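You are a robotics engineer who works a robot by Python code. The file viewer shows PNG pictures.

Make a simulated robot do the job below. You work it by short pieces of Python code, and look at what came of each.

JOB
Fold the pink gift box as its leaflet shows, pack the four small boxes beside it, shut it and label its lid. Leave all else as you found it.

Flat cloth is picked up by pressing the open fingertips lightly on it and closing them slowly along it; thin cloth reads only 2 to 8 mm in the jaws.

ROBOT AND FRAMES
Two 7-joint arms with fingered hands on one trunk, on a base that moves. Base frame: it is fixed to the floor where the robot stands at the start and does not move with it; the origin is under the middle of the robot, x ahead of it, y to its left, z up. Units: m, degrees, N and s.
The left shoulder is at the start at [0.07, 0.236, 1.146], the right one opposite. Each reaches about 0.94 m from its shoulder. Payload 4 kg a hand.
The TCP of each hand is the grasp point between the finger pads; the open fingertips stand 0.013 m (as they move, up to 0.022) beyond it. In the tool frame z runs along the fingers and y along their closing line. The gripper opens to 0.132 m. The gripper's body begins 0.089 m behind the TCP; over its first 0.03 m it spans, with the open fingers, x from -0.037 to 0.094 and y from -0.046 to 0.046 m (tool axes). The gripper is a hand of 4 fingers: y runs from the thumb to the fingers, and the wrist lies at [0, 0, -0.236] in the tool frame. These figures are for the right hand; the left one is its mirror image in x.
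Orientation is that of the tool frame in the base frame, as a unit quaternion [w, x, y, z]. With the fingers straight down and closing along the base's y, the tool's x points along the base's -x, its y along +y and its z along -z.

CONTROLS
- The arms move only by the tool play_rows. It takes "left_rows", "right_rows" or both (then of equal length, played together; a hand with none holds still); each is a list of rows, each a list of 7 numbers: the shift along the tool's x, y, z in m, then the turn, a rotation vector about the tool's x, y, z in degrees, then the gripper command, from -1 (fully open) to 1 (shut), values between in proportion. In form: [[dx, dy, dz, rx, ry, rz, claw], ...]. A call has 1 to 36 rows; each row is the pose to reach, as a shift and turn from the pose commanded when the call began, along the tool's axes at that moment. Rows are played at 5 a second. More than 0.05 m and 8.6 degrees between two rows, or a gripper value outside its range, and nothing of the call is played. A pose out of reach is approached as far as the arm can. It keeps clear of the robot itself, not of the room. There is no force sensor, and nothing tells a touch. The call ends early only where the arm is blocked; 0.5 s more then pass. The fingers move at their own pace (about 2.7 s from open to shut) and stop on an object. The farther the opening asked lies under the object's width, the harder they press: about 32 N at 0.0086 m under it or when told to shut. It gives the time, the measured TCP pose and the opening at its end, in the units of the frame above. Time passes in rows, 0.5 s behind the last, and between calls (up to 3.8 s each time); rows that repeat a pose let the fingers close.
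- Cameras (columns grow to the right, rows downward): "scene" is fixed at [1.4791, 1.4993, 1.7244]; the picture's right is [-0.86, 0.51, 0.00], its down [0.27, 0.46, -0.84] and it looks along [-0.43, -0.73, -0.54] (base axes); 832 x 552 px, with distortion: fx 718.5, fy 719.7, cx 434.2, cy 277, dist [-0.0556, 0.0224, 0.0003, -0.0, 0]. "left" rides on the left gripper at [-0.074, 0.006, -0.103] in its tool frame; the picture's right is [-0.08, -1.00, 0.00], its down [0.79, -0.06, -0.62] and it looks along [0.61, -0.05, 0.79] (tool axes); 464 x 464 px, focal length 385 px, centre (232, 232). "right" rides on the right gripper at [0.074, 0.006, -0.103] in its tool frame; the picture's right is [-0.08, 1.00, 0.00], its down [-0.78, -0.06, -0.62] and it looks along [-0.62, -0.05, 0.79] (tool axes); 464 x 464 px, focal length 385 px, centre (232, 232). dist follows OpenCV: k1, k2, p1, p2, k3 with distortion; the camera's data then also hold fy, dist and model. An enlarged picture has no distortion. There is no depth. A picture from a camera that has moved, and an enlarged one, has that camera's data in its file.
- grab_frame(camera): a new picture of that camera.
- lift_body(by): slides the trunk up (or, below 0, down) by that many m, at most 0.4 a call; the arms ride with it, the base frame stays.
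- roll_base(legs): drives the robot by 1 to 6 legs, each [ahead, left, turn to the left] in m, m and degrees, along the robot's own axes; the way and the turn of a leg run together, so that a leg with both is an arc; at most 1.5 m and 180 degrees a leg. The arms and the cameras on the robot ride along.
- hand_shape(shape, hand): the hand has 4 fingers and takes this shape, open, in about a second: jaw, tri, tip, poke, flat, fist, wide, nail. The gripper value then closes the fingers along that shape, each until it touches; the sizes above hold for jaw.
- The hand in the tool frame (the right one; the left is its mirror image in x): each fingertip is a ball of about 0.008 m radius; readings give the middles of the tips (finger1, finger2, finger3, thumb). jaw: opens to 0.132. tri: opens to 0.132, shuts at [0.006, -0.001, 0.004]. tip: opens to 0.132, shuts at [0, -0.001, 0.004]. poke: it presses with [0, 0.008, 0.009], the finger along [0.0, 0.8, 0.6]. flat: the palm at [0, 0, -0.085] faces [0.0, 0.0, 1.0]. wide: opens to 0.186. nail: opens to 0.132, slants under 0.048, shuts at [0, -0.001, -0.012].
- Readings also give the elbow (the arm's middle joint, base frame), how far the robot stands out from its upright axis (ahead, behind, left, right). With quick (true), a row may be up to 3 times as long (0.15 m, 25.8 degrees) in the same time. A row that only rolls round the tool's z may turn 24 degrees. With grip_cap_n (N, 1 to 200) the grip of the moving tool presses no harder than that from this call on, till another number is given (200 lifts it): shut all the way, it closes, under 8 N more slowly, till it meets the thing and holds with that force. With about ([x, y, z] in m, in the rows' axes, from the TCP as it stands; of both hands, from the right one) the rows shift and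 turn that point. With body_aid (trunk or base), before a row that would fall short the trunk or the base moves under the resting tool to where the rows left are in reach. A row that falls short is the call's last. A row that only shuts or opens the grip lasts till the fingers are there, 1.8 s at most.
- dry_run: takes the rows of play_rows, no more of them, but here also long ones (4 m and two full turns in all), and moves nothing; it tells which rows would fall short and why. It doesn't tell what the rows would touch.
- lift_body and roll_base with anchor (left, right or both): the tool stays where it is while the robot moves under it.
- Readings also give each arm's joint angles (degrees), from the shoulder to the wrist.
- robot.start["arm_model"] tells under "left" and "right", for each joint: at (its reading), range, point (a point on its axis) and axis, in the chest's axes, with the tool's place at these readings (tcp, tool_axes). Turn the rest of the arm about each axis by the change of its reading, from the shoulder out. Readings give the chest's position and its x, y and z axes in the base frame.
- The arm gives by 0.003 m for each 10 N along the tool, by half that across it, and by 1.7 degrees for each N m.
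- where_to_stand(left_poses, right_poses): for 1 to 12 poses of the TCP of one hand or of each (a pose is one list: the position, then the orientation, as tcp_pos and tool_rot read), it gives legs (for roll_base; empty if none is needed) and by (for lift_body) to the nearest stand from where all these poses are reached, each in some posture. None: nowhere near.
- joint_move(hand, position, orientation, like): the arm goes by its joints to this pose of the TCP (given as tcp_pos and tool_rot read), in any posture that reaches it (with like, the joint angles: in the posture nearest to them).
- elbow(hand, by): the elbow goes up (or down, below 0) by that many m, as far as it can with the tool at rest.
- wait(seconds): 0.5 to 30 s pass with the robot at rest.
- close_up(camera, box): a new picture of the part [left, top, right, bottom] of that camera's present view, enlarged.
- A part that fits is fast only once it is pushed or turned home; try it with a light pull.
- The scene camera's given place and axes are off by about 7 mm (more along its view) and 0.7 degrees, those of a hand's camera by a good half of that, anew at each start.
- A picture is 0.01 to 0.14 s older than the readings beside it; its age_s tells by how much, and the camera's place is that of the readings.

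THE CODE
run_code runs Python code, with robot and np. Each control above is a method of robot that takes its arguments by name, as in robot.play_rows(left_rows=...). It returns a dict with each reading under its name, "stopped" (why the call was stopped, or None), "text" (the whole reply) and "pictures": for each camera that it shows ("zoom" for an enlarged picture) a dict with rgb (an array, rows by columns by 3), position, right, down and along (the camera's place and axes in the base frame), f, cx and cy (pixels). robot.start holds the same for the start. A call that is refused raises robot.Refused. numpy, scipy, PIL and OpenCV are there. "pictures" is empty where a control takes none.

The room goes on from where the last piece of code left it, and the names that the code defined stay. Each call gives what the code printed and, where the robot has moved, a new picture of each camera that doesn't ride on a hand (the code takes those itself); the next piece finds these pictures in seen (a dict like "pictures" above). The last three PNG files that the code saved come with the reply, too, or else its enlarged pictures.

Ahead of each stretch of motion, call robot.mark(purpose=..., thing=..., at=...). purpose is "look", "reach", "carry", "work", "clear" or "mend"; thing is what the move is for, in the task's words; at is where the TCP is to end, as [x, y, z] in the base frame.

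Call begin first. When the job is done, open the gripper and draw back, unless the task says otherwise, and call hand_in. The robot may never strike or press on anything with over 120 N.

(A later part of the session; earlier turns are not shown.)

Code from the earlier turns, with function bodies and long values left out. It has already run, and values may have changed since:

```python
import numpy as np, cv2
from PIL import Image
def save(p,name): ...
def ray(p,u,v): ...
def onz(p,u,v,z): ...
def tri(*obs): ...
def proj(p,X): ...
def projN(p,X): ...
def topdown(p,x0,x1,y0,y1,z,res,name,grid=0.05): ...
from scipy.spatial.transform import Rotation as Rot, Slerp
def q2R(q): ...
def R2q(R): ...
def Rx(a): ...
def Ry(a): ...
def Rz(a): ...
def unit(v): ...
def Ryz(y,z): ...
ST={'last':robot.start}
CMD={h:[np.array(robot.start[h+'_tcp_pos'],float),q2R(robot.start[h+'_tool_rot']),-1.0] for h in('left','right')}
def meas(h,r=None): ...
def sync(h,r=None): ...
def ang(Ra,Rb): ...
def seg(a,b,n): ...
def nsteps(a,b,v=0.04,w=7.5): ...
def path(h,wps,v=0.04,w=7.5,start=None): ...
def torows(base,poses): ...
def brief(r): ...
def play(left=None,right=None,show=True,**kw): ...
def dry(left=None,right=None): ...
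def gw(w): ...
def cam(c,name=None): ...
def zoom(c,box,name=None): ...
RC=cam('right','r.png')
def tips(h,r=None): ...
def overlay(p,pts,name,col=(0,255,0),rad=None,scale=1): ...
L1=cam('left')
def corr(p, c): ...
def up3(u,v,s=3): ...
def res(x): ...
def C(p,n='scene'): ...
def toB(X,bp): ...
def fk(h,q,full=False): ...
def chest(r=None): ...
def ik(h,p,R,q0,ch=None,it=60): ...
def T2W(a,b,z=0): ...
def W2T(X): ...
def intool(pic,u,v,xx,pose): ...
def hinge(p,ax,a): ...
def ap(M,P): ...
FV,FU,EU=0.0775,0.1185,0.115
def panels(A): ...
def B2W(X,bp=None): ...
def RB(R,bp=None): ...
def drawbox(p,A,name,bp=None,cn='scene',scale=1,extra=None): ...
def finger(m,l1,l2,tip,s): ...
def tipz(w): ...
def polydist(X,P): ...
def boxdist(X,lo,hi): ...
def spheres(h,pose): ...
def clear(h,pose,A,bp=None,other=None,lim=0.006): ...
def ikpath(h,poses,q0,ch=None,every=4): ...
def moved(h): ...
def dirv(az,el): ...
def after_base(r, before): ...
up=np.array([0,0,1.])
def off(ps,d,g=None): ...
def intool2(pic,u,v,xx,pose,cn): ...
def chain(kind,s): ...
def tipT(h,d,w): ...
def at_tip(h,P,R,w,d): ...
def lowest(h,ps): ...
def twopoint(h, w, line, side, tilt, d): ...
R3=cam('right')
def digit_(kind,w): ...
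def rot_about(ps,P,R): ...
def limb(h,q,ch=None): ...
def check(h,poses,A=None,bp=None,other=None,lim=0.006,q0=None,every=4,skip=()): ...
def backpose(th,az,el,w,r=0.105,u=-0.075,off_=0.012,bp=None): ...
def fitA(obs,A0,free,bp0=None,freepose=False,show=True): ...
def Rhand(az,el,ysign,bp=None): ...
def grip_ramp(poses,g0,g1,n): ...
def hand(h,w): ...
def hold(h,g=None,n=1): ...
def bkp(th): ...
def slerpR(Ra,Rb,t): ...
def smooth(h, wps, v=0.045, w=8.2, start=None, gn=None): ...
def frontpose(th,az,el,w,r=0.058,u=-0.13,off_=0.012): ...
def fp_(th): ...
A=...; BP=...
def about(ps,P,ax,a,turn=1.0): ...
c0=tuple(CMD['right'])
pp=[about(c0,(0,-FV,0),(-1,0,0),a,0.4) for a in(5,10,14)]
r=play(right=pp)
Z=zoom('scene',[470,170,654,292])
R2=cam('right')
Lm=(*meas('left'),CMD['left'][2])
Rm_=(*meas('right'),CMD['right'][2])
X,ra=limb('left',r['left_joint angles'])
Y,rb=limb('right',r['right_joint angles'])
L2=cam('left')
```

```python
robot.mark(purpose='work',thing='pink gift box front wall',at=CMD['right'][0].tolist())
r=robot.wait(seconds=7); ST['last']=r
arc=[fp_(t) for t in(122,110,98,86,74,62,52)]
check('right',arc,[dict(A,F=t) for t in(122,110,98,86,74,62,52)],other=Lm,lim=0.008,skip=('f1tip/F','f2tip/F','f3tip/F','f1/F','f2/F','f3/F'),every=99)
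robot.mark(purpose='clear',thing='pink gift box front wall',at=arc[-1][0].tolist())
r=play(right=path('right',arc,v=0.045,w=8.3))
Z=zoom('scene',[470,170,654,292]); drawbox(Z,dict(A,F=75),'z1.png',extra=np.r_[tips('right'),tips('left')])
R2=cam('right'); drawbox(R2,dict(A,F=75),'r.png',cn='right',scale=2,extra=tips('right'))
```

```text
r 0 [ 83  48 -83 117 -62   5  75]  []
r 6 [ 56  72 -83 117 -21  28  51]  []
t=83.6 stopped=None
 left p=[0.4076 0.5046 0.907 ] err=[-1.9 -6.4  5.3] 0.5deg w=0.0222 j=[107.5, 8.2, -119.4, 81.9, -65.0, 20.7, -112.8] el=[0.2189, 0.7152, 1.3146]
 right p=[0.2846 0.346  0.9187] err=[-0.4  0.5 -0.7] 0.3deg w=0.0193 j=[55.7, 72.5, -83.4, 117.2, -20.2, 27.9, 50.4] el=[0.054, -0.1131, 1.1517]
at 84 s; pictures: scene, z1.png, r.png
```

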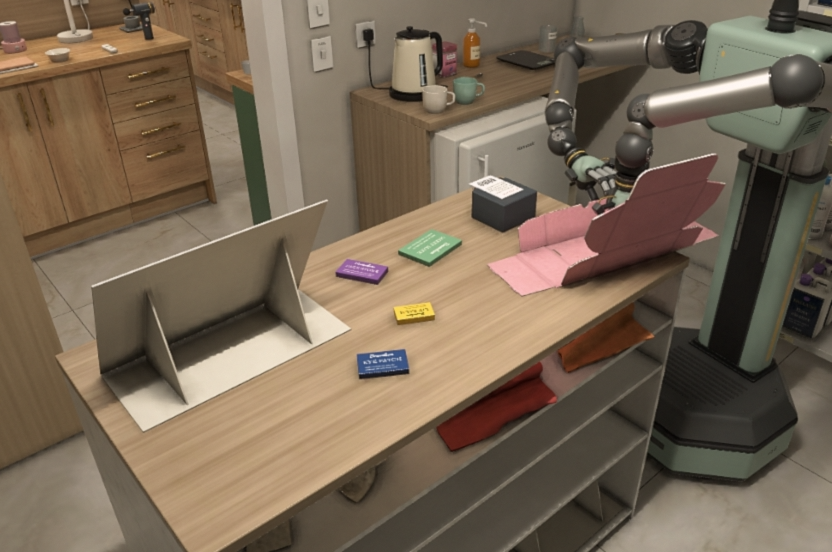

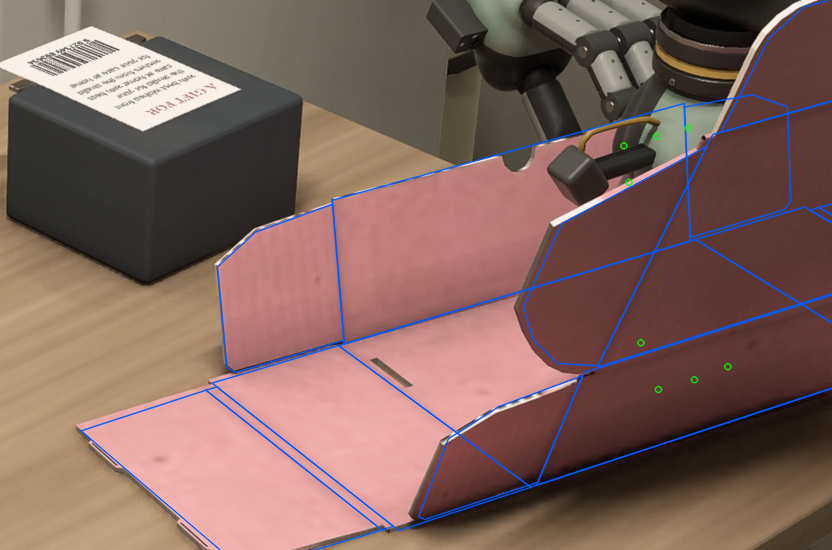

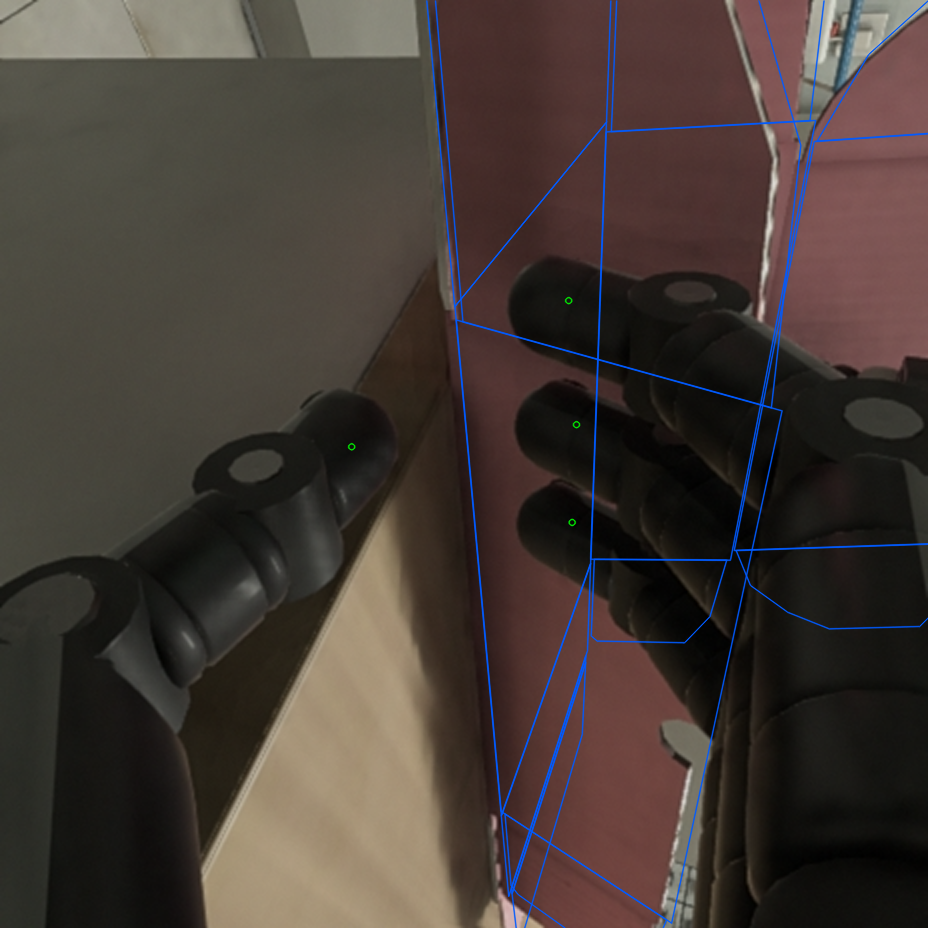

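```python
def frames(A):
    g=lambda k:A.get(k,0); o={'floor':np.eye(4)}
    for n,s in(('F',-1),('B',1)):
        M=o[n]=hinge((0,s*FV,0),(s,0,0),g(n))
        for e,t in(('m',-1),('p',1)): o[n+e]=M@hinge((t*EU,0,0),(0,-t,0),g(n+e))
    L=o['L']=o['B']@hinge((0,.155,0),(1,0,0),g('L')); o['T']=L@hinge((0,.304,0),(1,0,0),g('T'))
    for e,t in(('m',-1),('p',1)):
        o['W'+e]=L@hinge((t*.1075,0,0),(0,-t,0),g('W'+e)); M=o['O'+e]=hinge((t*FU,0,0),(0,-t,0),g('O'+e)); S=o['S'+e]=M@hinge((t*.1964,0,0),(0,-t,0),g('S'+e)); o['I'+e]=S@hinge((t*.203,0,0),(0,-t,0),g('I'+e))
    return o
def onp(k,A,u,v,dz=-0.0105): return ap(frames(A)[k],[(u,v,dz)])[0]
A,BP=fitA([('scene',Z,'Ip',1,77,427),('scene',Z,'Op',1,208,382),('scene',Z,'Op',2,396,528),('scene',Z,'Fp',3,217,264),('scene',Z,'Fp',2,226,366),('scene',Z,'Fp',4,255,230),('scene',Z,'Fp',5,332,203),('scene',Z,'Wp',4,552,224),('scene',Z,'Wp',3,516,305),('scene',Z,'Bp',3,443,439),('scene',Z,'Bp',2,410,510)],dict(A,F=76,L=0),['B','F'],freepose=True)
Lm=(*meas('left'),CMD['left'][2]); w_=.02
# near front ear: (ear angle, wall angle, az, el)
KE=[(-14,76,84,-26),(5,80,80,-30),(25,86,70,-34),(50,88,57,-37),(75,84,44,-40),(100,77,30,-42),(120,72,20,-43),(136,69,14,-44)]
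wpF=[at_tip('right',B2W(onp('Fm',{'F':th,'Fm':ps},-(EU+.052),-(FV+.045))),Rhand(az,el,1),w_,'f3') for ps,th,az,el in KE]
check('right',wpF,[dict(A,F=th,Fm=max(ps,0)) for ps,th,az,el in KE],other=Lm,lim=0.008,skip=('f3tip/Fm',),every=1)
prF=smooth('right',wpF,v=0.02); print(len(prF))
```

```text
{'B': 71.7, 'F': 76.3} [ 0.4141  0.4756  0.8937 -2.8952] res mm [-0.1 -0.2  0.5 -1.1 -2.1 -0.  -0.5  0.2 -0.9 -0.8  0.2 -0.1  0.4 -0.3  0.5 -1.4  0.5  0.6  0.3  0.2  1.1  2.4]
r 0 [ 52  78 -85 133 -16   9  53]  []
r 1 [ 53  76 -84 139 -19  -3  59]  ['f2/Fm 5', 'f2tip/Fm 1', 'f3/Fm 5']
r 2 [  0  30  -6 139 -76 -23  60] IKERR 0.020 ['f2tip/Fm 5', 'f3/Fm 6', 'thtip/Om 8']
r 3 [  4  22 -16 139 -76 -45  70] IKERR 0.033 ['f3/Fm 5']
r 4 [ 41  32 -58 139 -76 -63 120] IKERR 0.027 ['f3/Fm 4']
r 5 [ 80  29 -95 139 -76 -61 165] IKERR 0.026 ['f3/Fm 4']
r 6 [ 76  31 -91 135 -76 -61 165] IKERR 0.048 ['f3/Fm 6']
r 7 [ 74  32 -88 133 -76 -62 165] IKERR 0.059 ['f3/Fm 7']
13
at 84 s; pictures: none, as the robot has not moved
```

```python
q0=ST['last']['right_joint angles']
for ps,th in((75,84),(136,70)):
  for az in(85,70,55,40):
    for el in(-45,-58,-70):
        P=at_tip('right',B2W(onp('Fm',{'F':th,'Fm':ps},-(EU+.052),-(FV+.045))),Rhand(az,el,1),w_,'f3'); q,e,_=ik('right',P[0],P[1],[80,45,-82,118,-60,0,75])
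        print(ps,az,el,np.round(q).astype(int),'%.3f'%e,[s for s in clear('right',P,dict(A,F=th,Fm=ps),other=Lm,lim=0.005) if not s.startswith('f3tip/Fm')])
```

```text
75 85 -45 [ 70  55 -80 133 -47  -8  79] 0.000 ['f3/Fm 1']
75 85 -58 [ 80  45 -82 131 -63  -8  94] 0.000 ['f3/Fm -0']
75 85 -70 [ 87  34 -84 127 -76  -4 103] 0.000 ['f3/Fm -2']
75 70 -45 [ 69  53 -82 139 -47 -26  95] 0.000 ['f3/Fm 2']
75 70 -58 [ 81  42 -83 136 -67 -20 115] 0.000 ['f3/Fm -1']
75 70 -70 [ 88  31 -84 129 -78 -10 124] 0.000 ['f3/Fm -3']
75 55 -45 [ 49  39 -59 139 -73 -43 113] 0.019 ['f3/Fm 2']
75 55 -58 [ 83  34 -86 138 -75 -29 141] 0.000 ['f3/Fm -2']
75 55 -70 [ 93  26 -89 131 -79 -14 145] 0.000 ['f3/Fm -5']
75 40 -45 [ 83  27 -96 142 -78 -54 165] 0.008 ['f3/Fm 2']
75 40 -58 [ 92  25 -94 137 -78 -32 165] 0.010 ['f3/Fm -2']
75 40 -70 [ 96  20 -92 130 -82 -15 167] 0.000 ['f3/Fm -6']
136 85 -45 [ 72  56 -79 124 -48   0  75] 0.000 ['th/F -2', 'thtip/F -6', 'f3/Fm 5', 'th/Fm -2', 'thtip/Fm -7']
136 85 -58 [ 81  47 -81 122 -63  -2  85] 0.000 ['th/F -3', 'thtip/F -7', 'th/Fm -3', 'thtip/Fm -6']
136 85 -70 [ 88  37 -84 118 -76   0  93] 0.000 ['th/F -6', 'thtip/F -6', 'th/Fm -5', 'thtip/Fm -7']
136 70 -45 [ 70  55 -80 132 -47 -17  90] 0.000 ['th/F -1', 'thtip/F 3', 'th/Fm -1', 'thtip/Fm 2']
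136 70 -58 [ 81  45 -81 128 -65 -13 105] 0.000 ['th/F 0', 'thtip/F 3', 'th/Fm 0', 'thtip/Fm 3']
136 70 -70 [ 88  35 -83 121 -77  -6 112] 0.000 ['th/F 1', 'thtip/F 4', 'th/Fm 1', 'thtip/Fm 4']
136 55 -45 [ 71  50 -82 137 -52 -35 110] 0.000 []
136 55 -58 [ 83  40 -83 131 -71 -24 127] 0.000 []
136 55 -70 [ 89  31 -84 123 -81 -12 133] 0.000 []
136 40 -45 [ 77  38 -86 138 -70 -50 144] 0.000 []
136 40 -58 [ 86  31 -86 132 -81 -31 154] 0.000 []
136 40 -70 [ 96  26 -92 124 -79 -13 154] 0.000 []
at 84 s; pictures: none, as the robot has not moved
```

```python
KE=[(-12,76,86,-27),(8,80,84,-33),(30,86,80,-39),(55,88,75,-45),(80,84,69,-49),(102,77,62,-52),(120,72,57,-53),(136,69,54,-53)]
wpF=[at_tip('right',B2W(onp('Fm',{'F':th,'Fm':ps},-(EU+.052),-(FV+.045))),Rhand(az,el,1),w_,'f3') for ps,th,az,el in KE]
check('right',wpF,[dict(A,F=th,Fm=max(ps,0)) for ps,th,az,el in KE],other=Lm,lim=0.005,skip=('f3tip/Fm','f3/Fm'),every=99)
prF=smooth('right',wpF,v=0.018); print(len(prF)); d=robot.dry_run(right_rows=torows(CMD['right'],prF)); print(d['text'][:200])
if 'every row is in reach' in d['text']:
    robot.mark(purpose='work',thing='pink gift box front ear',at=prF[-1][0].tolist())
    r=play(right=prF); print([toB(t,BP) for t in tips('right')])
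    R2=cam('right'); drawbox(R2,dict(A,F=69,Fm=136),'r.png',cn='right',scale=2,extra=tips('right'))
    L2=cam('left'); drawbox(L2,dict(A,F=69,Fm=136),'l.png',cn='left',scale=2,extra=tips('left'))
    Z=zoom('scene',[490,160,674,282]); drawbox(Z,dict(A,F=69,Fm=136),'z1.png')
```

```text
r 0 [ 53  77 -85 133 -19  10  53]  []
r 1 [ 57  74 -83 137 -26  -1  61]  ['f2tip/Fm 4']
r 7 [ 79  43 -82 134 -66 -29 124]  []
13
every row is in reach
right fingertips at the last pose, as now bent (base frame): [[0.291, 0.456, 0.95], [0.309, 0.442, 0.951], [0.327, 0.427, 0.95], [0.29, 0.418, 0.928]]
t=86.6 stopped=None
 left p=[0.4071 0.5053 0.9066] err=[-2.4 -5.7  4.9] 0.3deg w=0.0223 j=[107.6, 7.9, -119.5, 81.7, -65.3, 20.8, -112.7] el=[0.2253, 0.7134, 1.3145]
 right p=[0.2984 0.4262 0.9405] err=[ 0.5 -1.8 -4. ] 0.4deg w=0.0197 j=[77.9, 44.7, -81.7, 134.6, -64.8, -29.3, 122.4] el=[0.2, -0.0058, 1.1742]
[array([-0.122 , -0.0279,  0.0541]), array([-0.1019, -0.0403,  0.0543]), array([-0.0834, -0.0528,  0.0542]), array([-0.1206, -0.0662,  0.0327])]
at 87 s; pictures: scene, r.png, l.png, z1.png
```

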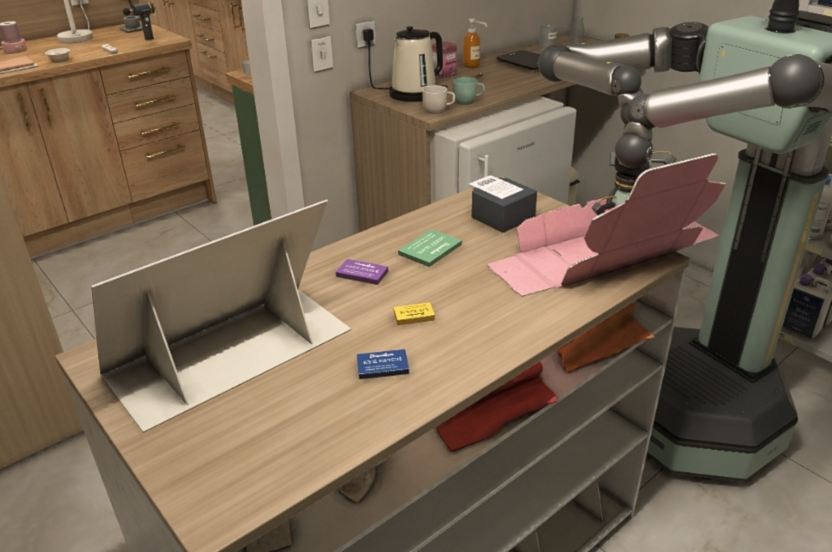

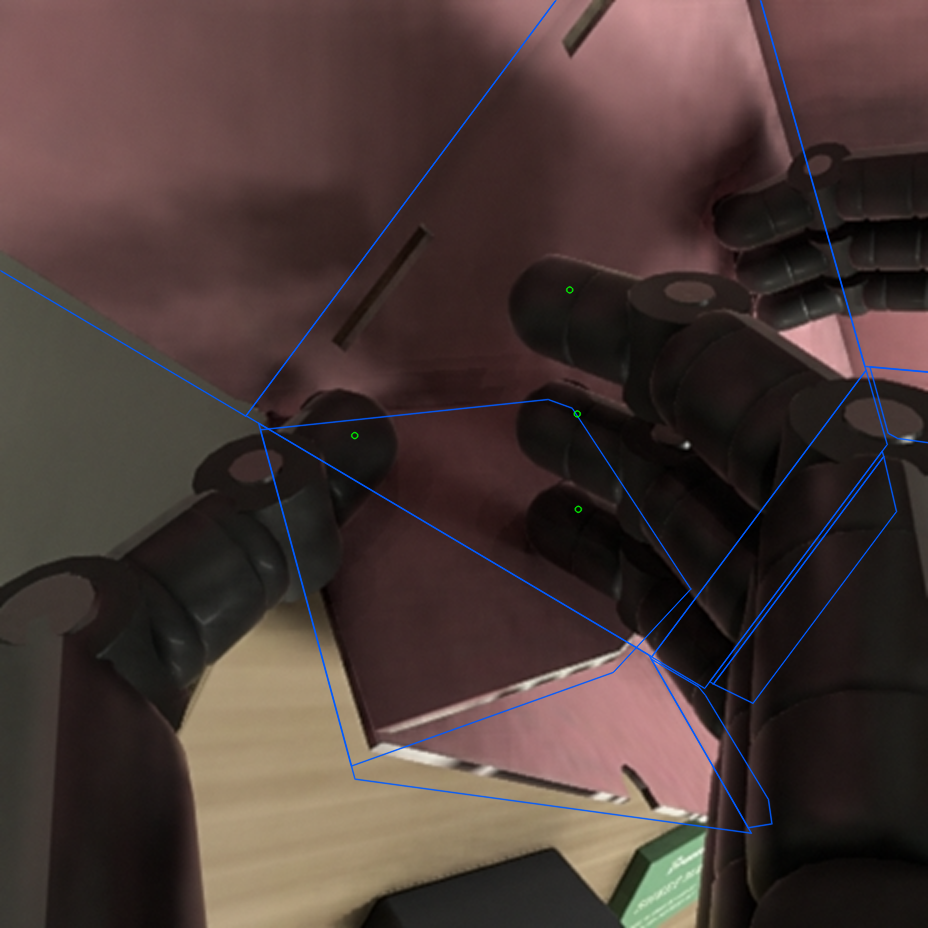

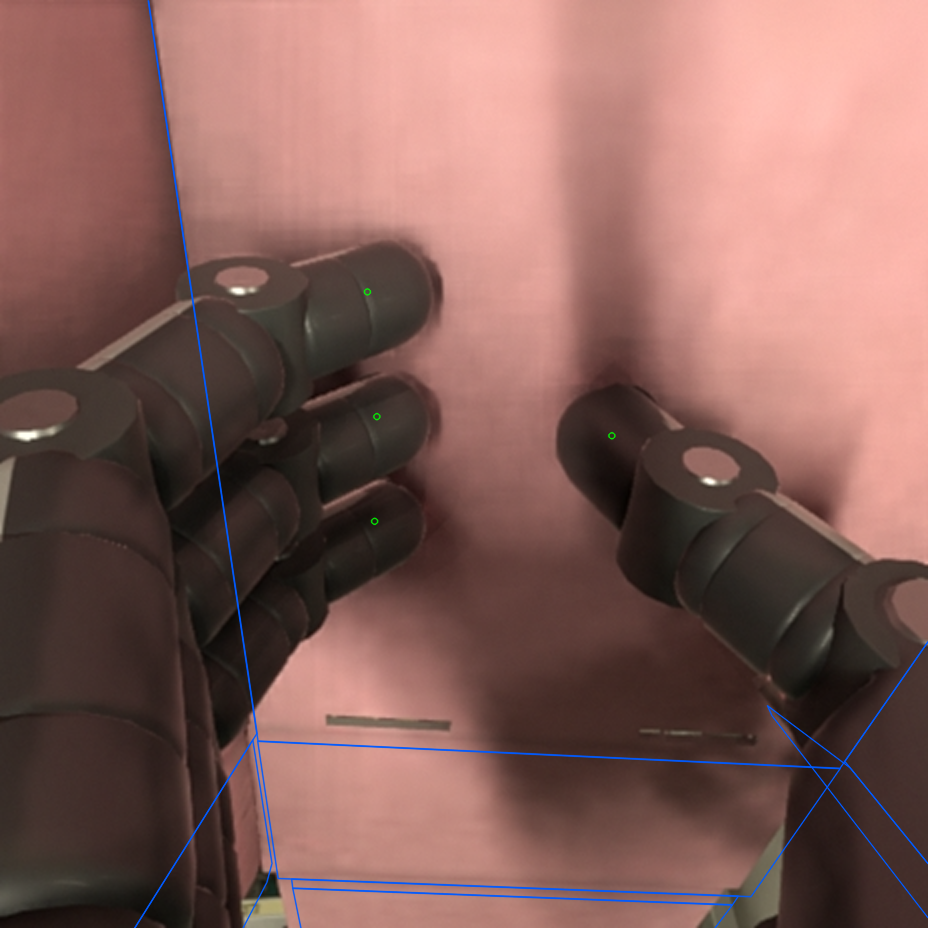

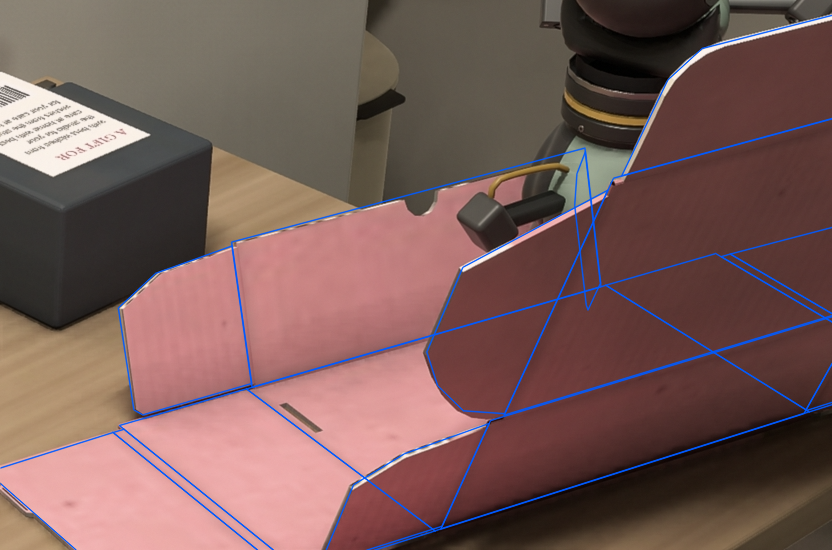

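```python
P2=at_tip('right',B2W(onp('Fm',{'F':70,'Fm':145},-(EU+.052),-(FV+.045))),Rhand(52,-53,1),w_,'f3')
robot.mark(purpose='work',thing='pink gift box front ear',at=P2[0].tolist())
r=play(right=path('right',[P2],v=0.005))
R2=cam('right'); drawbox(R2,dict(A,F=70,Fm=145),'r.png',cn='right',scale=2,extra=tips('right'))
Z=zoom('scene',[490,160,674,282]); drawbox(Z,dict(A,F=70,Fm=145),'z1.png')
```

```text
t=87.5 stopped=None
 left p=[0.4069 0.5044 0.9062] err=[-2.6 -6.6  4.5] 0.3deg w=0.0219 j=[107.6, 7.9, -119.5, 81.7, -65.2, 20.8, -112.7] el=[0.2229, 0.7146, 1.3158]
 right p=[0.3051 0.4246 0.9403] err=[ 0.9 -0.2 -2. ] 0.5deg w=0.0195 j=[77.8, 44.4, -81.9, 134.1, -65.2, -30.6, 124.2] el=[0.2009, -0.0018, 1.1717]
at 87 s; pictures: scene, r.png, z1.png
```

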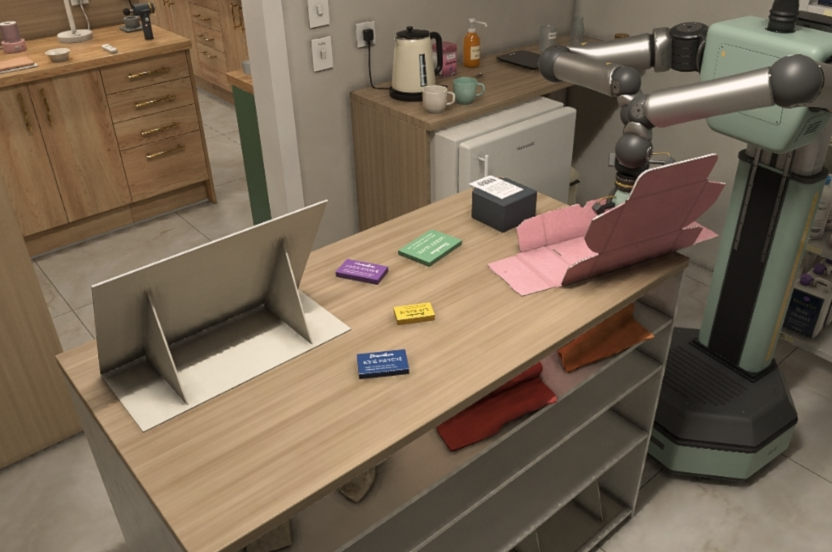

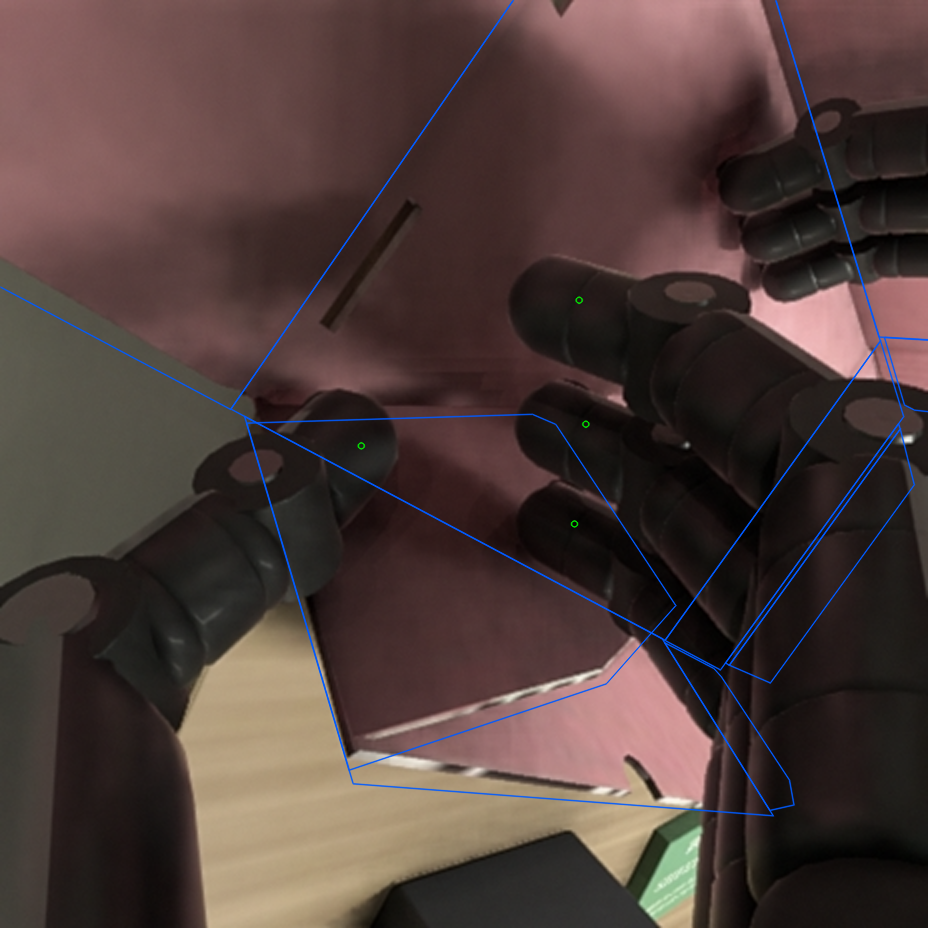

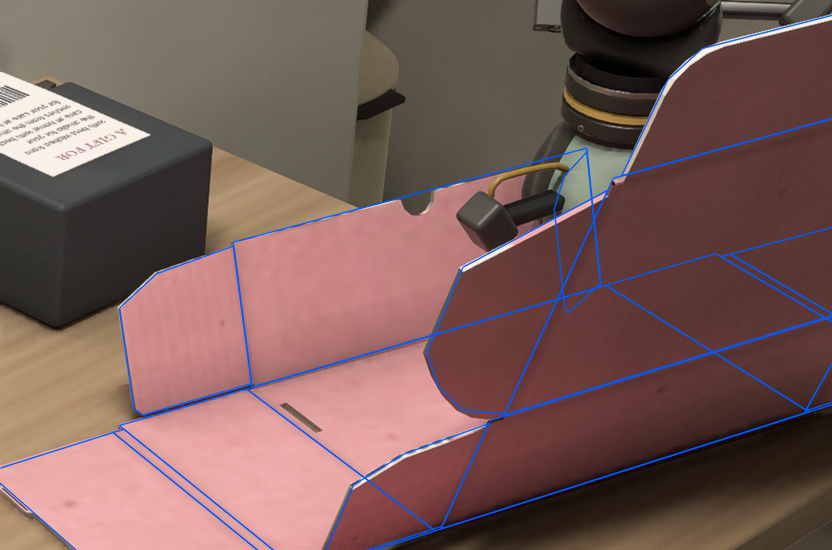

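```python
KB_=[(-16,71,52,-45,.036),(5,75,52,-46,.03),(30,82,54,-48,.024),(55,84,56,-50,.02),(80,81,58,-50,.02),(102,74,61,-50,.02),(124,69,64,-50,.02),(146,66,66,-50,.02)]
wpB=[at_tip('right',B2W(onp('Bm',{'B':th,'Bm':ps},-(EU+.054),(FV+.042))),Rhand(az,el,1),w,'f3') for ps,th,az,el,w in KB_]
A1=dict(A,Fm=88)
qq=check('right',wpB,[dict(A1,B=th,Bm=max(ps,0)) for ps,th,az,el,w in KB_],other=Lm,lim=0.008,skip=('f3tip/Bm',),every=1)
for P in wpB[::2]:
    q,e,_=ik('right',P[0],P[1],qq); X,ra=limb('left',ST['last']['left_joint angles']);Y,rb=limb('right',q); print('arm gap',(np.linalg.norm(X[:,None]-Y[None],axis=2)-ra[:,None]-rb[None]).min())
c0=tuple(CMD['right'])
via=[off(c0,B2W((-0.05,0.035,0.0))-BP[:3]),off(wpB[0],B2W((-0.04,-0.055,0.01))-BP[:3]),off(wpB[0],B2W((-0.035,0.0,0.0))-BP[:3]),wpB[0]]
prV=smooth('right',via,v=0.03); check('right',prV,A1,other=Lm,lim=0.008,every=2)
```

```text
r 0 [ 74   9 -92 125 -71 -57 146]  ['f3/Bm -3', 'th/Im -1']
r 1 [ 75  10 -91 128 -77 -54 152]  ['f3/Bm -6', 'thtip/Om 7', 'thtip/Sm 4', 'th/Im 4', 'thtip/Im 2']
r 2 [ 77  16 -88 132 -77 -49 149]  ['f3/Bm -2']
r 3 [ 77  22 -86 133 -74 -44 141]  ['f3/Bm -0']
r 4 [ 75  28 -84 133 -69 -40 131]  ['f3/Bm 1']
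r 5 [ 75  30 -82 129 -65 -35 121]  ['f3/Bm 2']
r 6 [ 75  31 -80 125 -62 -30 113]  ['f3/Bm 5']
r 7 [ 75  30 -80 120 -60 -28 107]  ['f2tip/Bm 7']
arm gap 0.1418370704369155
arm gap 0.14759037142037562
arm gap 0.13491530682998237
arm gap 0.10739697689688486
r 0 [ 79  39 -83 136 -70 -34 133]  ['f2/Fm -6', 'f2tip/Fm -4', 'f3/Fm 4', 'f3tip/Fm 5']
r 1 [ 81  33 -85 138 -74 -36 141]  ['f3/Fm 0', 'f3tip/Fm 2']
r 2 [ 81  28 -87 140 -76 -42 149]  []
r 4 [ 84  13 -97 141 -81 -52 168]  ['thtip/Im 5']
r 5 [ 81   9 -98 137 -81 -57 168] IKERR 0.003 ['th/Im 2', 'thtip/Im -4']
r 6 [ 82   3 -99 132 -81 -57 170]  ['th/Im -3', 'thtip/Im -6']
r 7 [ 80   3 -98 127 -76 -57 162]  ['th/Im -0']
r 8 [ 80   8 -97 125 -67 -55 149]  ['f3/Bm -3', 'th/Im -1']
at 87 s; pictures: none, as the robot has not moved
```

```python
S1=cam('scene'); zb=zoom('scene',[630,320,830,500],'z1.png')
cx_,cy_,hd=ST['last']['robot x, y, heading']; print(cx_,cy_,hd,ST['last']['stands out'])
for u,v in[(648,455),(685,478),(762,478),(790,448),(797,420)]: print(Rz(-hd)@(onz(C(S1),u,v,0.03)-[cx_,cy_,0]))
def standT(a,b,hd=-80,z=1.22): p=T2W(a,b); return (np.array([p[0],p[1],z]),Rz(hd))
_chest=chest
def withchest(ch):
    global chest
    chest=(lambda r=None:ch) if ch is not None else _chest
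withchest(standT(0.25,0.35))
qR=[80,45,-82,100,-50,0,40]; qL=[80,45,-82,100,-50,0,-40]
KB2=[(-16,71,-38,-30,'f3',0),(10,77,-34,-33,'f3',0),(45,84,-25,-38,'f3',0),(80,82,-10,-42,'f3',0),(100,74,2,-44,'f1',0),(124,69,14,-45,'f1',0),(146,66,24,-45,'f1',0)]
wp=[at_tip('right',B2W(onp('Bm',{'B':th,'Bm':ps},-(EU+.054),(FV+.045))),Rhand(az,el,1),.02,d_) for ps,th,az,el,d_,_ in KB2]
check('right',wp,[dict(A1,B=k[1],Bm=max(k[0],0)) for k in KB2],lim=0.008,q0=qR,every=1)
withchest(None)
```

```text
-0.1681 0.4261 4.3 [0.677, 0.288, 0.333, 0.528]
[0.2519 0.0125 0.03  ]
[0.2333 0.1437 0.03  ]
[0.0409 0.2839 0.03  ]
[-0.1435  0.2627  0.03  ]
[-0.2797  0.2027  0.03  ]
r 0 [-60 125 -42 141  72   4  51] IKERR 0.021 []
r 1 [-60 140 -46 141  79   3  59] IKERR 0.011 ['f3/Bm 1', 'f3tip/Bm 2']
r 2 [-36 139 -42 138  49   8  71]  ['f3/Bm 4', 'f3tip/Bm 3']
r 3 [-32 140 -30 130  33  19  74]  ['f1/B 8', 'f1tip/B 5', 'f1/Bm 4', 'f1tip/Bm 2', 'f2/Bm 4', 'f2tip/Bm 2', 'f3/Bm 4', 'f3tip/Bm 2', 'f1/Wm -1']
r 4 [-38 143 -19 117  31  31  77]  ['f3/Fm 4', 'f3tip/Fm 1', 'f1/Bm 4', 'f1tip/Bm 3', 'f2tip/Bm 6']
r 5 [-41 144  -9 114  24  39  72]  ['f1/Bm 7', 'f1tip/Bm 3']
r 6 [-44 144  -2 112  18  44  66]  ['f1tip/Bm 3']
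at 87 s; pictures: z1.png
```

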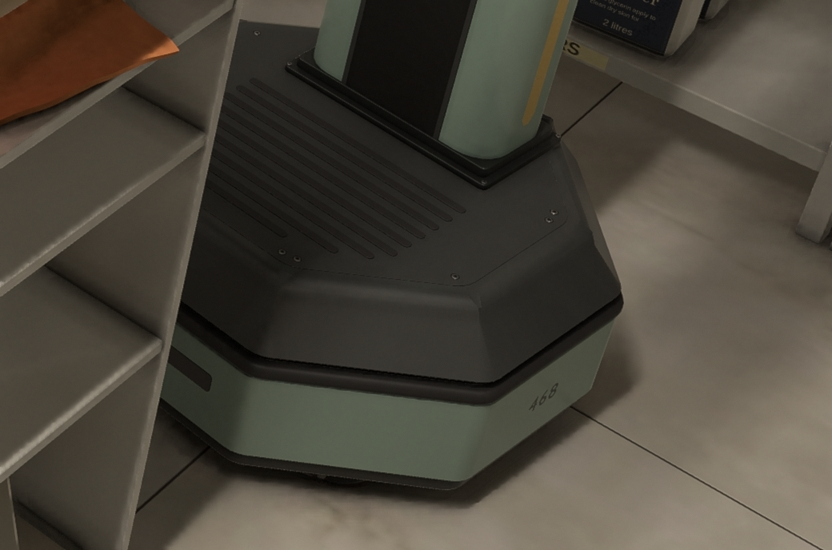

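```python
def upright(p,cn,az,name,f=500,W=900,H=600,el=0):
    p=C(p,cn); a=dirv(az,el); rt=dirv(az-90,0); dn=np.cross(a,rt)
    U,V=np.meshgrid(np.arange(W)-W/2,np.arange(H)-H/2); D=a+U[...,None]/f*rt+V[...,None]/f*dn
    u,v=projN(p,p['position']+D); bad=(D@p['along'])<0.05; u[bad]=-9
    im=cv2.remap(np.asarray(p['rgb']).astype('uint8'),u.astype('float32'),v.astype('float32'),cv2.INTER_CUBIC); Image.fromarray(im).save(name)
    return dict(position=p['position'],right=rt,down=dn,along=a,f=f,cx=W/2,cy=H/2)
U1=upright(R3,'right',85,'z1.png'); U2=upright(RC,'right',45,'z2.png'); U3=upright(L1,'left',170,'z3.png',el=-45)
print(U1['position'],U2['position'])
P=at_tip('right',B2W((-0.25,0,0.0)),Rhand(0,-35,1),.06,'f'); Q=(B2W((0.1,0,0.045)),RB(Ryz((0,-1,0),dirv(180,-20))))
print(robot.where_to_stand(right_poses=[list(map(float,P[0]))+R2q(P[1])],left_poses=[list(map(float,Q[0]))+R2q(Q[1])])['text'])
```

```text
[0.5187 0.3316 0.9335] [ 0.6636 -0.2297  1.1575]
legs: [[0.15, -0.225, 0.0], [0.0, 0.0, -60.0]]
by: 0.0
at 87 s; pictures: scene, z1.png, z2.png, z3.png
```

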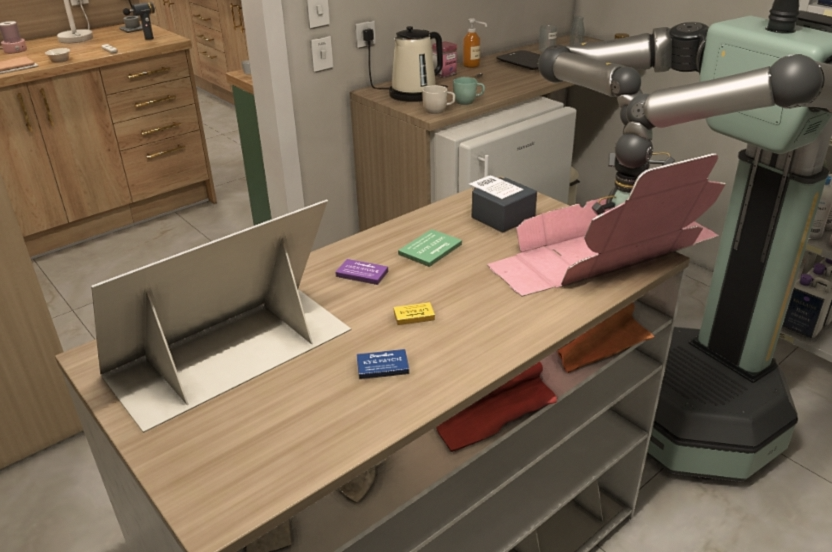

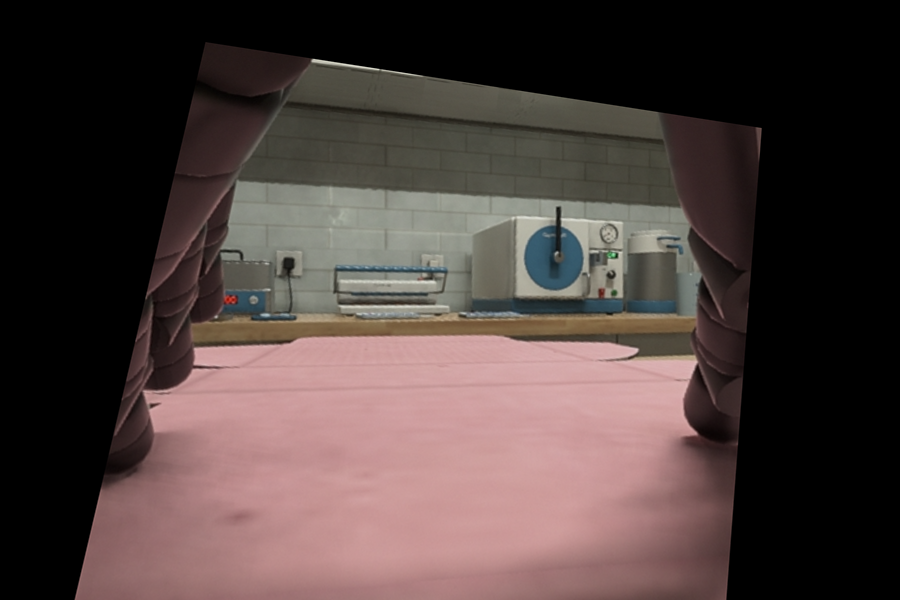

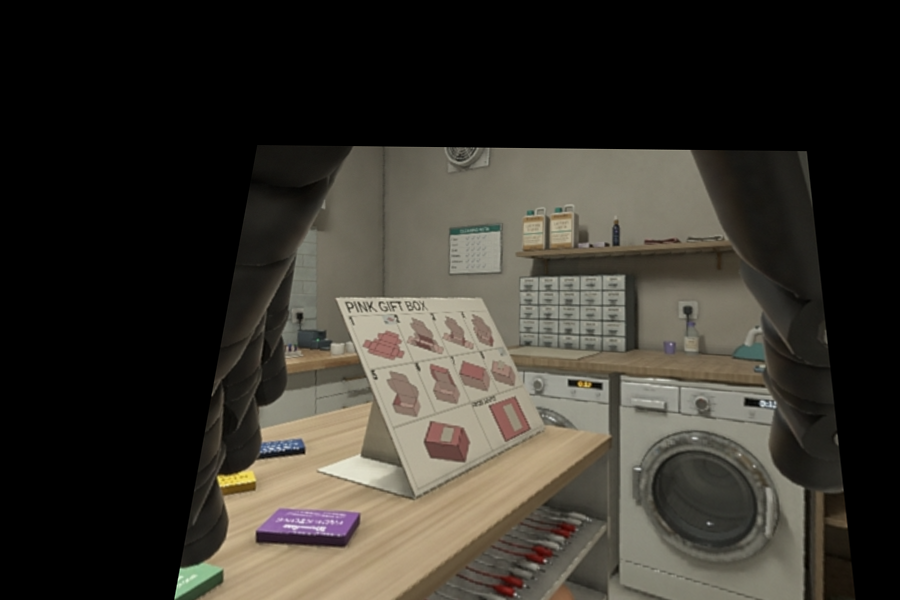

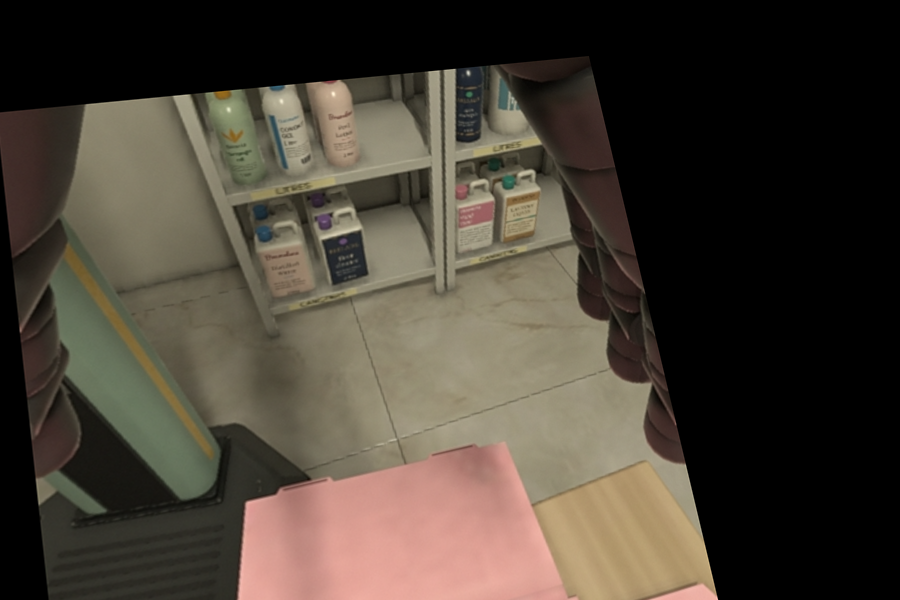

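```python
c0=tuple(CMD['right']); D=lambda v:B2W(v)-BP[:3]
Rr=Rhand(56,-45,1)
via=[(c0[0]+D((-0.04,0.012,0.0)),None,None),(c0[0]+D((-0.068,0.0,0.025)),None,None),(B2W((-0.155,-0.13,0.125)),None,None),(B2W((-0.08,-0.26,0.135)),Rr,None)]
pr=smooth('right',via,v=0.04); Ltop=(B2W((0.0,0.005,0.14)),CMD['left'][1],gw(.03))
pl_=hold('left',None,3)+smooth('left',[off(CMD['left'],0.04*up),Ltop],v=0.03)
check('right',pr,dict(A,Fm=90),other=pl_,lim=0.006,every=99); check('left',pl_,dict(A,Fm=90),lim=0.006,every=99)
d=dry(left=pl_,right=pr)
```

```text
r 0 [ 79  39 -84 138 -70 -34 134]  ['f2/Fm 6', 'f3/Fm -7', 'f3tip/Fm -6']
r 1 [ 86  37 -87 138 -70 -28 139] IKERR 0.028 []
r 2 [ 91  41 -85 138 -70 -18 138] IKERR 0.041 []
r 3 [ 79  46 -65 138 -81 -12 132] IKERR 0.045 []
r 4 [ 75  53 -57 138 -81  -6 124] IKERR 0.045 []
r 5 [ 59  60 -40 138 -81  -4 112] IKERR 0.040 []
r 6 [ 42  63 -21 138 -81  -2 103] IKERR 0.027 []
r 8 [ 13  82  -2 135 -59   4  90]  []
l 0 [ 107    8 -120   81  -65   21 -114]  ['f1tip/floor -5', 'f2tip/floor -5', 'f3tip/floor -5', 'thtip/floor -4', 'f1tip/table -2', 'f2tip/table -2', 'f3tip/table -2', 'thtip/table -1']
l 1 [ 107    8 -120   81  -65   21 -114]  ['f1tip/floor -5', 'f2tip/floor -5', 'f3tip/floor -5', 'thtip/floor -4', 'f1tip/table -2', 'f2tip/table -2', 'f3tip/table -2', 'thtip/table -1']
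l 2 [ 107    8 -120   81  -65   21 -114]  ['f1tip/floor -5', 'f2tip/floor -5', 'f3tip/floor -5', 'thtip/floor -4', 'f1tip/table -2', 'f2tip/table -2', 'f3tip/table -2', 'thtip/table -1']
l 7 [ 119    4 -116   75  -74   34 -117]  []
right hand would fall short: row 2, 3, 4, 5, 6, 7, 8, 9 (row 2: joint 4, 5 at its end (1 is at the shoulder); short by 0.004 m and 0.0 degrees; another posture of the arm reaches the last pose; with body_aid the robot looks for a place from which the rows are in reach)
left fingertips at the last pose, as now bent (base frame): [[0.435, 0.496, 1.029], [0.412, 0.497, 1.029], [0.389, 0.499, 1.029], [0.41, 0.459, 1.031]]
right fingertips at the last pose, as now bent (base frame): [[0.312, 0.247, 1.036], [0.331, 0.233, 1.037], [0.349, 0.219, 1.036], [0.315, 0.211, 1.011]]
at 87 s; pictures: scene
```

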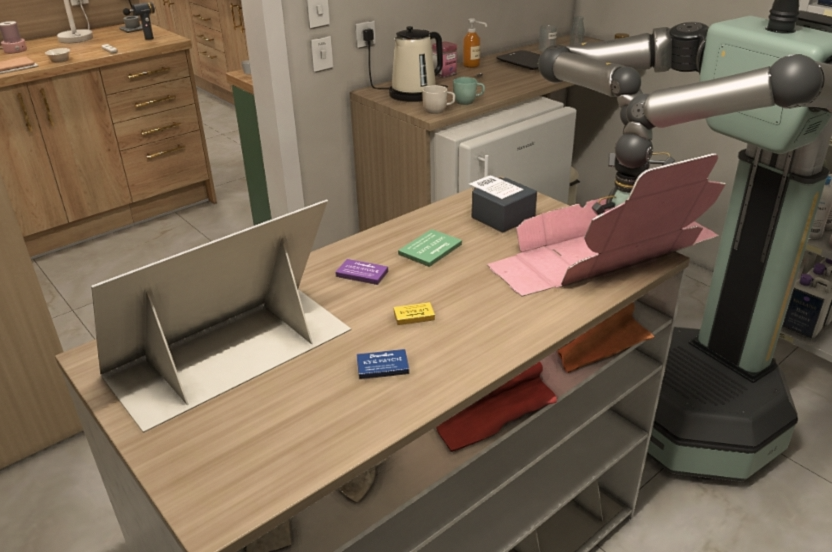

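```python
via=[wpF[5],at_tip('right',B2W((-0.14,-0.05,0.066)),Rhand(76,-47,1),w_,'f3'),(B2W((-0.135,-0.10,0.125)),Rhand(82,-45,1),None),(B2W((-0.05,-0.265,0.14)),Rhand(62,-42,1),None)]
pr=smooth('right',via,v=0.04); print(len(pr))
check('right',pr,dict(A,Fm=88),other=pl_,lim=0.004,every=3)
d=robot.dry_run(right_rows=torows(CMD['right'],pr)); print(d['text'][:300])
if 'every row is in reach' in d['text']:
    robot.mark(purpose='clear',thing='pink gift box front ear',at=pr[-1][0].tolist())
    r=play(left=pl_,right=pr)
    Z=zoom('scene',[470,120,740,300]); drawbox(Z,dict(A,Fm=88),'z1.png')
    L2=cam('left'); drawbox(L2,dict(A,Fm=88),'l.png',cn='left',scale=2)
```

```text
10
r 0 [ 77  43 -82 136 -63 -29 118]  ['f2/Fm 2', 'f2tip/Fm 4', 'f3/Fm -1', 'f3tip/Fm -0']
r 1 [ 74  49 -81 138 -57 -25 106]  ['f3/Fm 2', 'f3tip/Fm 4']
r 3 [ 75  60 -76 138 -52  -7  91]  []
r 6 [ 78  74 -71 134 -51   7  87]  []
r 9 [ 76  87 -71 127 -47  13  81]  []
every row is in reach
right fingertips at the last pose, as now bent (base frame): [[0.339, 0.239, 1.042], [0.359, 0.227, 1.043], [0.379, 0.215, 1.042], [0.346, 0.205, 1.015]]
t=90.6 stopped=None
 left p=[0.4086 0.478  1.0332] err=[-5.8 -2.6 -0.5] 0.3deg w=0.0297 j=[121.2, 3.3, -118.6, 78.3, -70.6, 35.5, -113.4] el=[0.1934, 0.6828, 1.3908]
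 right p=[0.3506 0.214  1.0299] err=[-0.2  0.5 -3.8] 0.2deg w=0.0193 j=[74.1, 87.9, -70.0, 127.3, -46.2, 13.1, 80.7] el=[-0.0109, -0.1414, 1.2253]
at 91 s; pictures: scene, z1.png, l.png
```

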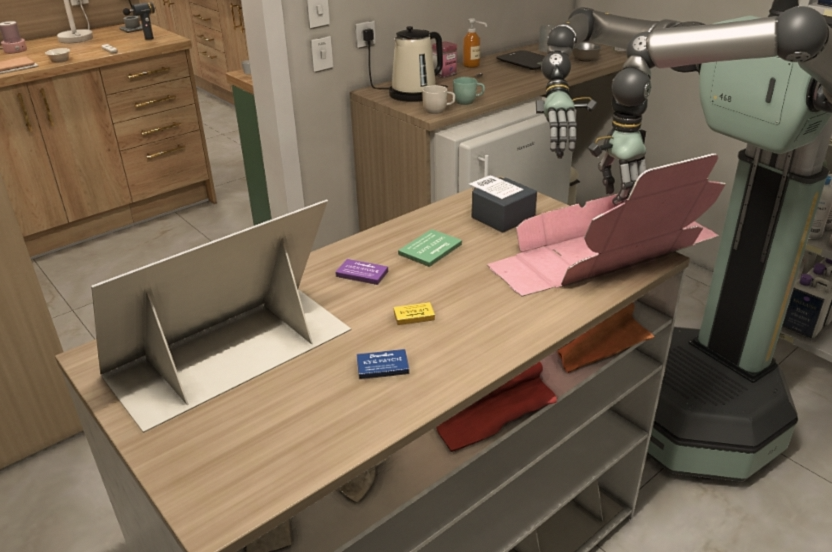

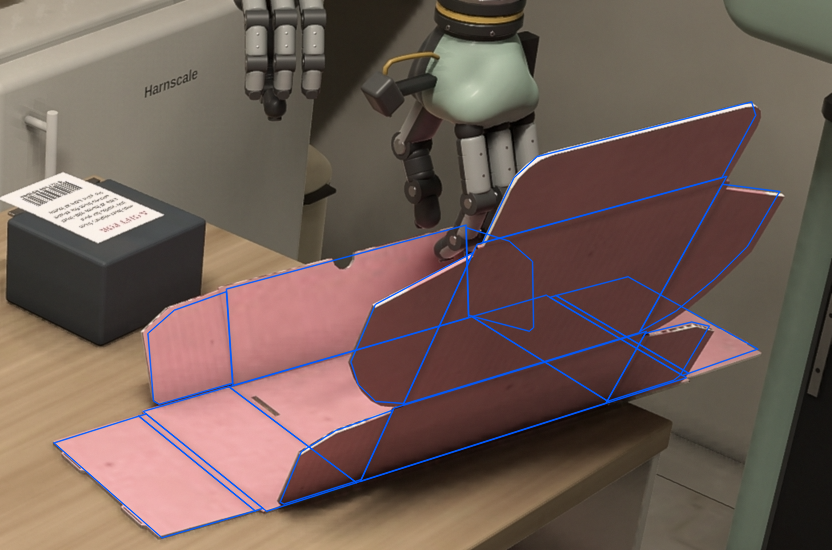

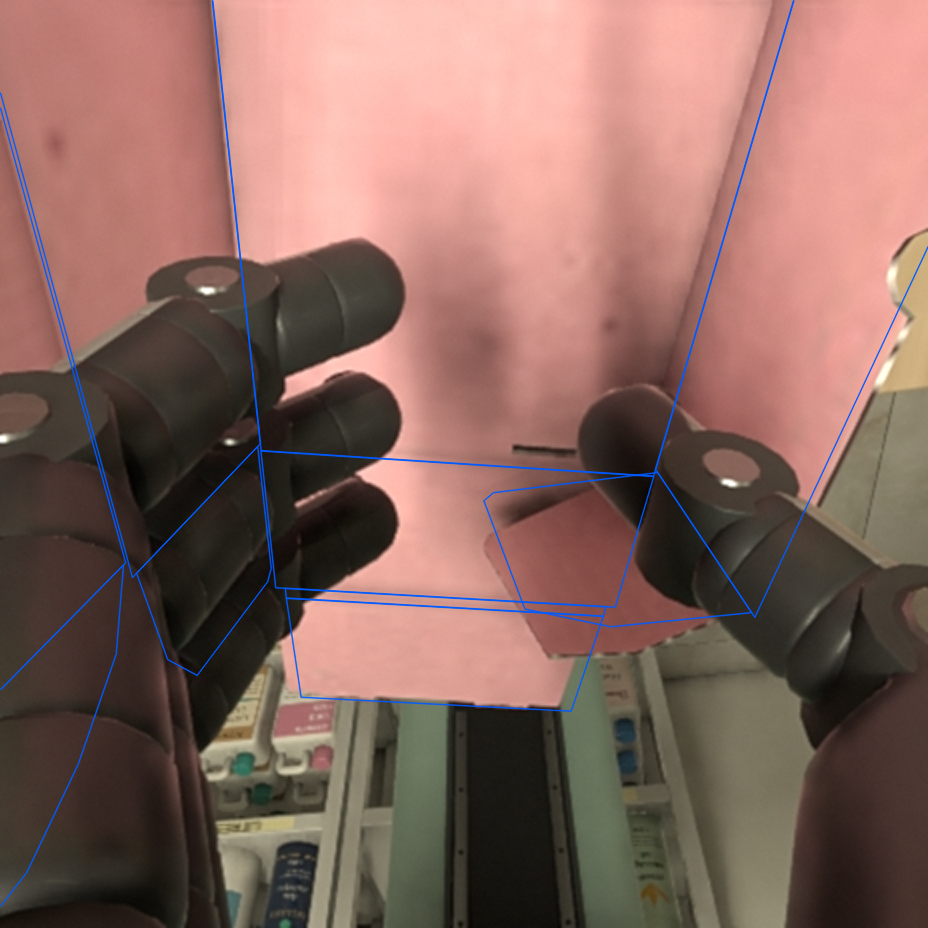

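```python
obs=[('scene',Z,'Ip',1,54,442),('scene',Z,'Ip',2,160,538),('scene',Z,'Im',2,760,352),('scene',Z,'Fp',3,142,332),('scene',Z,'Fp',5,222,287),('scene',Z,'Wp',4,375,305),('scene',Z,'Wp',3,349,355),('scene',Z,'Wm',4,783,193),('scene',Z,'Bp',3,302,452),('scene',Z,'Bp',2,279,501),
 ('left',L2,'Fm',2,*up3(485,546,2)),('left',L2,'Fm',3,*up3(548,655,2)),('left',L2,'Fm',4,*up3(640,651,2)),('left',L2,'Im',1,*up3(561,706,2)),('left',L2,'Im',2,*up3(297,694,2))]
A,BP=fitA(obs,dict(A,Fm=70),['B','F','Fm'],freepose=True)
```

```text
{'B': 71.9, 'F': 68.2, 'Fm': 77.7} [ 0.4135  0.4772  0.8937 -3.3805] res mm [ 0.3 -0.4  0.7 -1.1  1.  -1.   0.8 -0.8 -1.4  1.9 -0.9 -1.   0.6  4.7 -1.2 -0.5 -1.1 -0.8  0.5  0.6  0.8 -0.8  0.7 -0.3 -1.1  1.3  0.7  1.9 -1.3
  0.8]
at 91 s; pictures: none, as the robot has not moved
```

```python
robot.mark(purpose='reach',thing='pink gift box',at=[0.43,0.46,1.034])
b=chest(); r=robot.roll_base(legs=[[0.025,0.92,-91.0]]); after_base(r,b)
print(W2T([*r['robot x, y, heading'][:2],0]),toB(meas('left')[0],BP),toB(meas('right')[0],BP),r['chest position'])
Z=zoom('scene',[470,120,740,300]); drawbox(Z,A,'z1.png',extra=np.r_[tips('right'),tips('left')])
L2=cam('left'); drawbox(L2,A,'l.png',cn='left',scale=2)
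R2=cam('right'); drawbox(R2,A,'r.png',cn='right',scale=2)
```

```text
[0.4161, 1.046, -87.3] None
t=95.6 stopped=None
 left p=[0.4491 0.4711 1.0338] err=[0. 0. 0.] 0.0deg w=0.0298 j=[121.2, 3.1, -118.6, 78.2, -70.6, 35.6, -113.4] el=[0.659, 0.6799, 1.3934]
 right p=[0.185  0.5369 1.0307] err=[0. 0. 0.] 0.0deg w=0.0193 j=[74.1, 88.0, -70.0, 127.3, -46.2, 13.2, 80.7] el=[-0.16, 0.9064, 1.2243]
[ 0.2151  0.4153 -0.8908] [ 0.0358 -0.004   0.1401] [-0.2317  0.0461  0.137 ] [0.4112, 1.0421, 1.2261]
at 96 s; pictures: scene, z1.png, l.png, r.png
```

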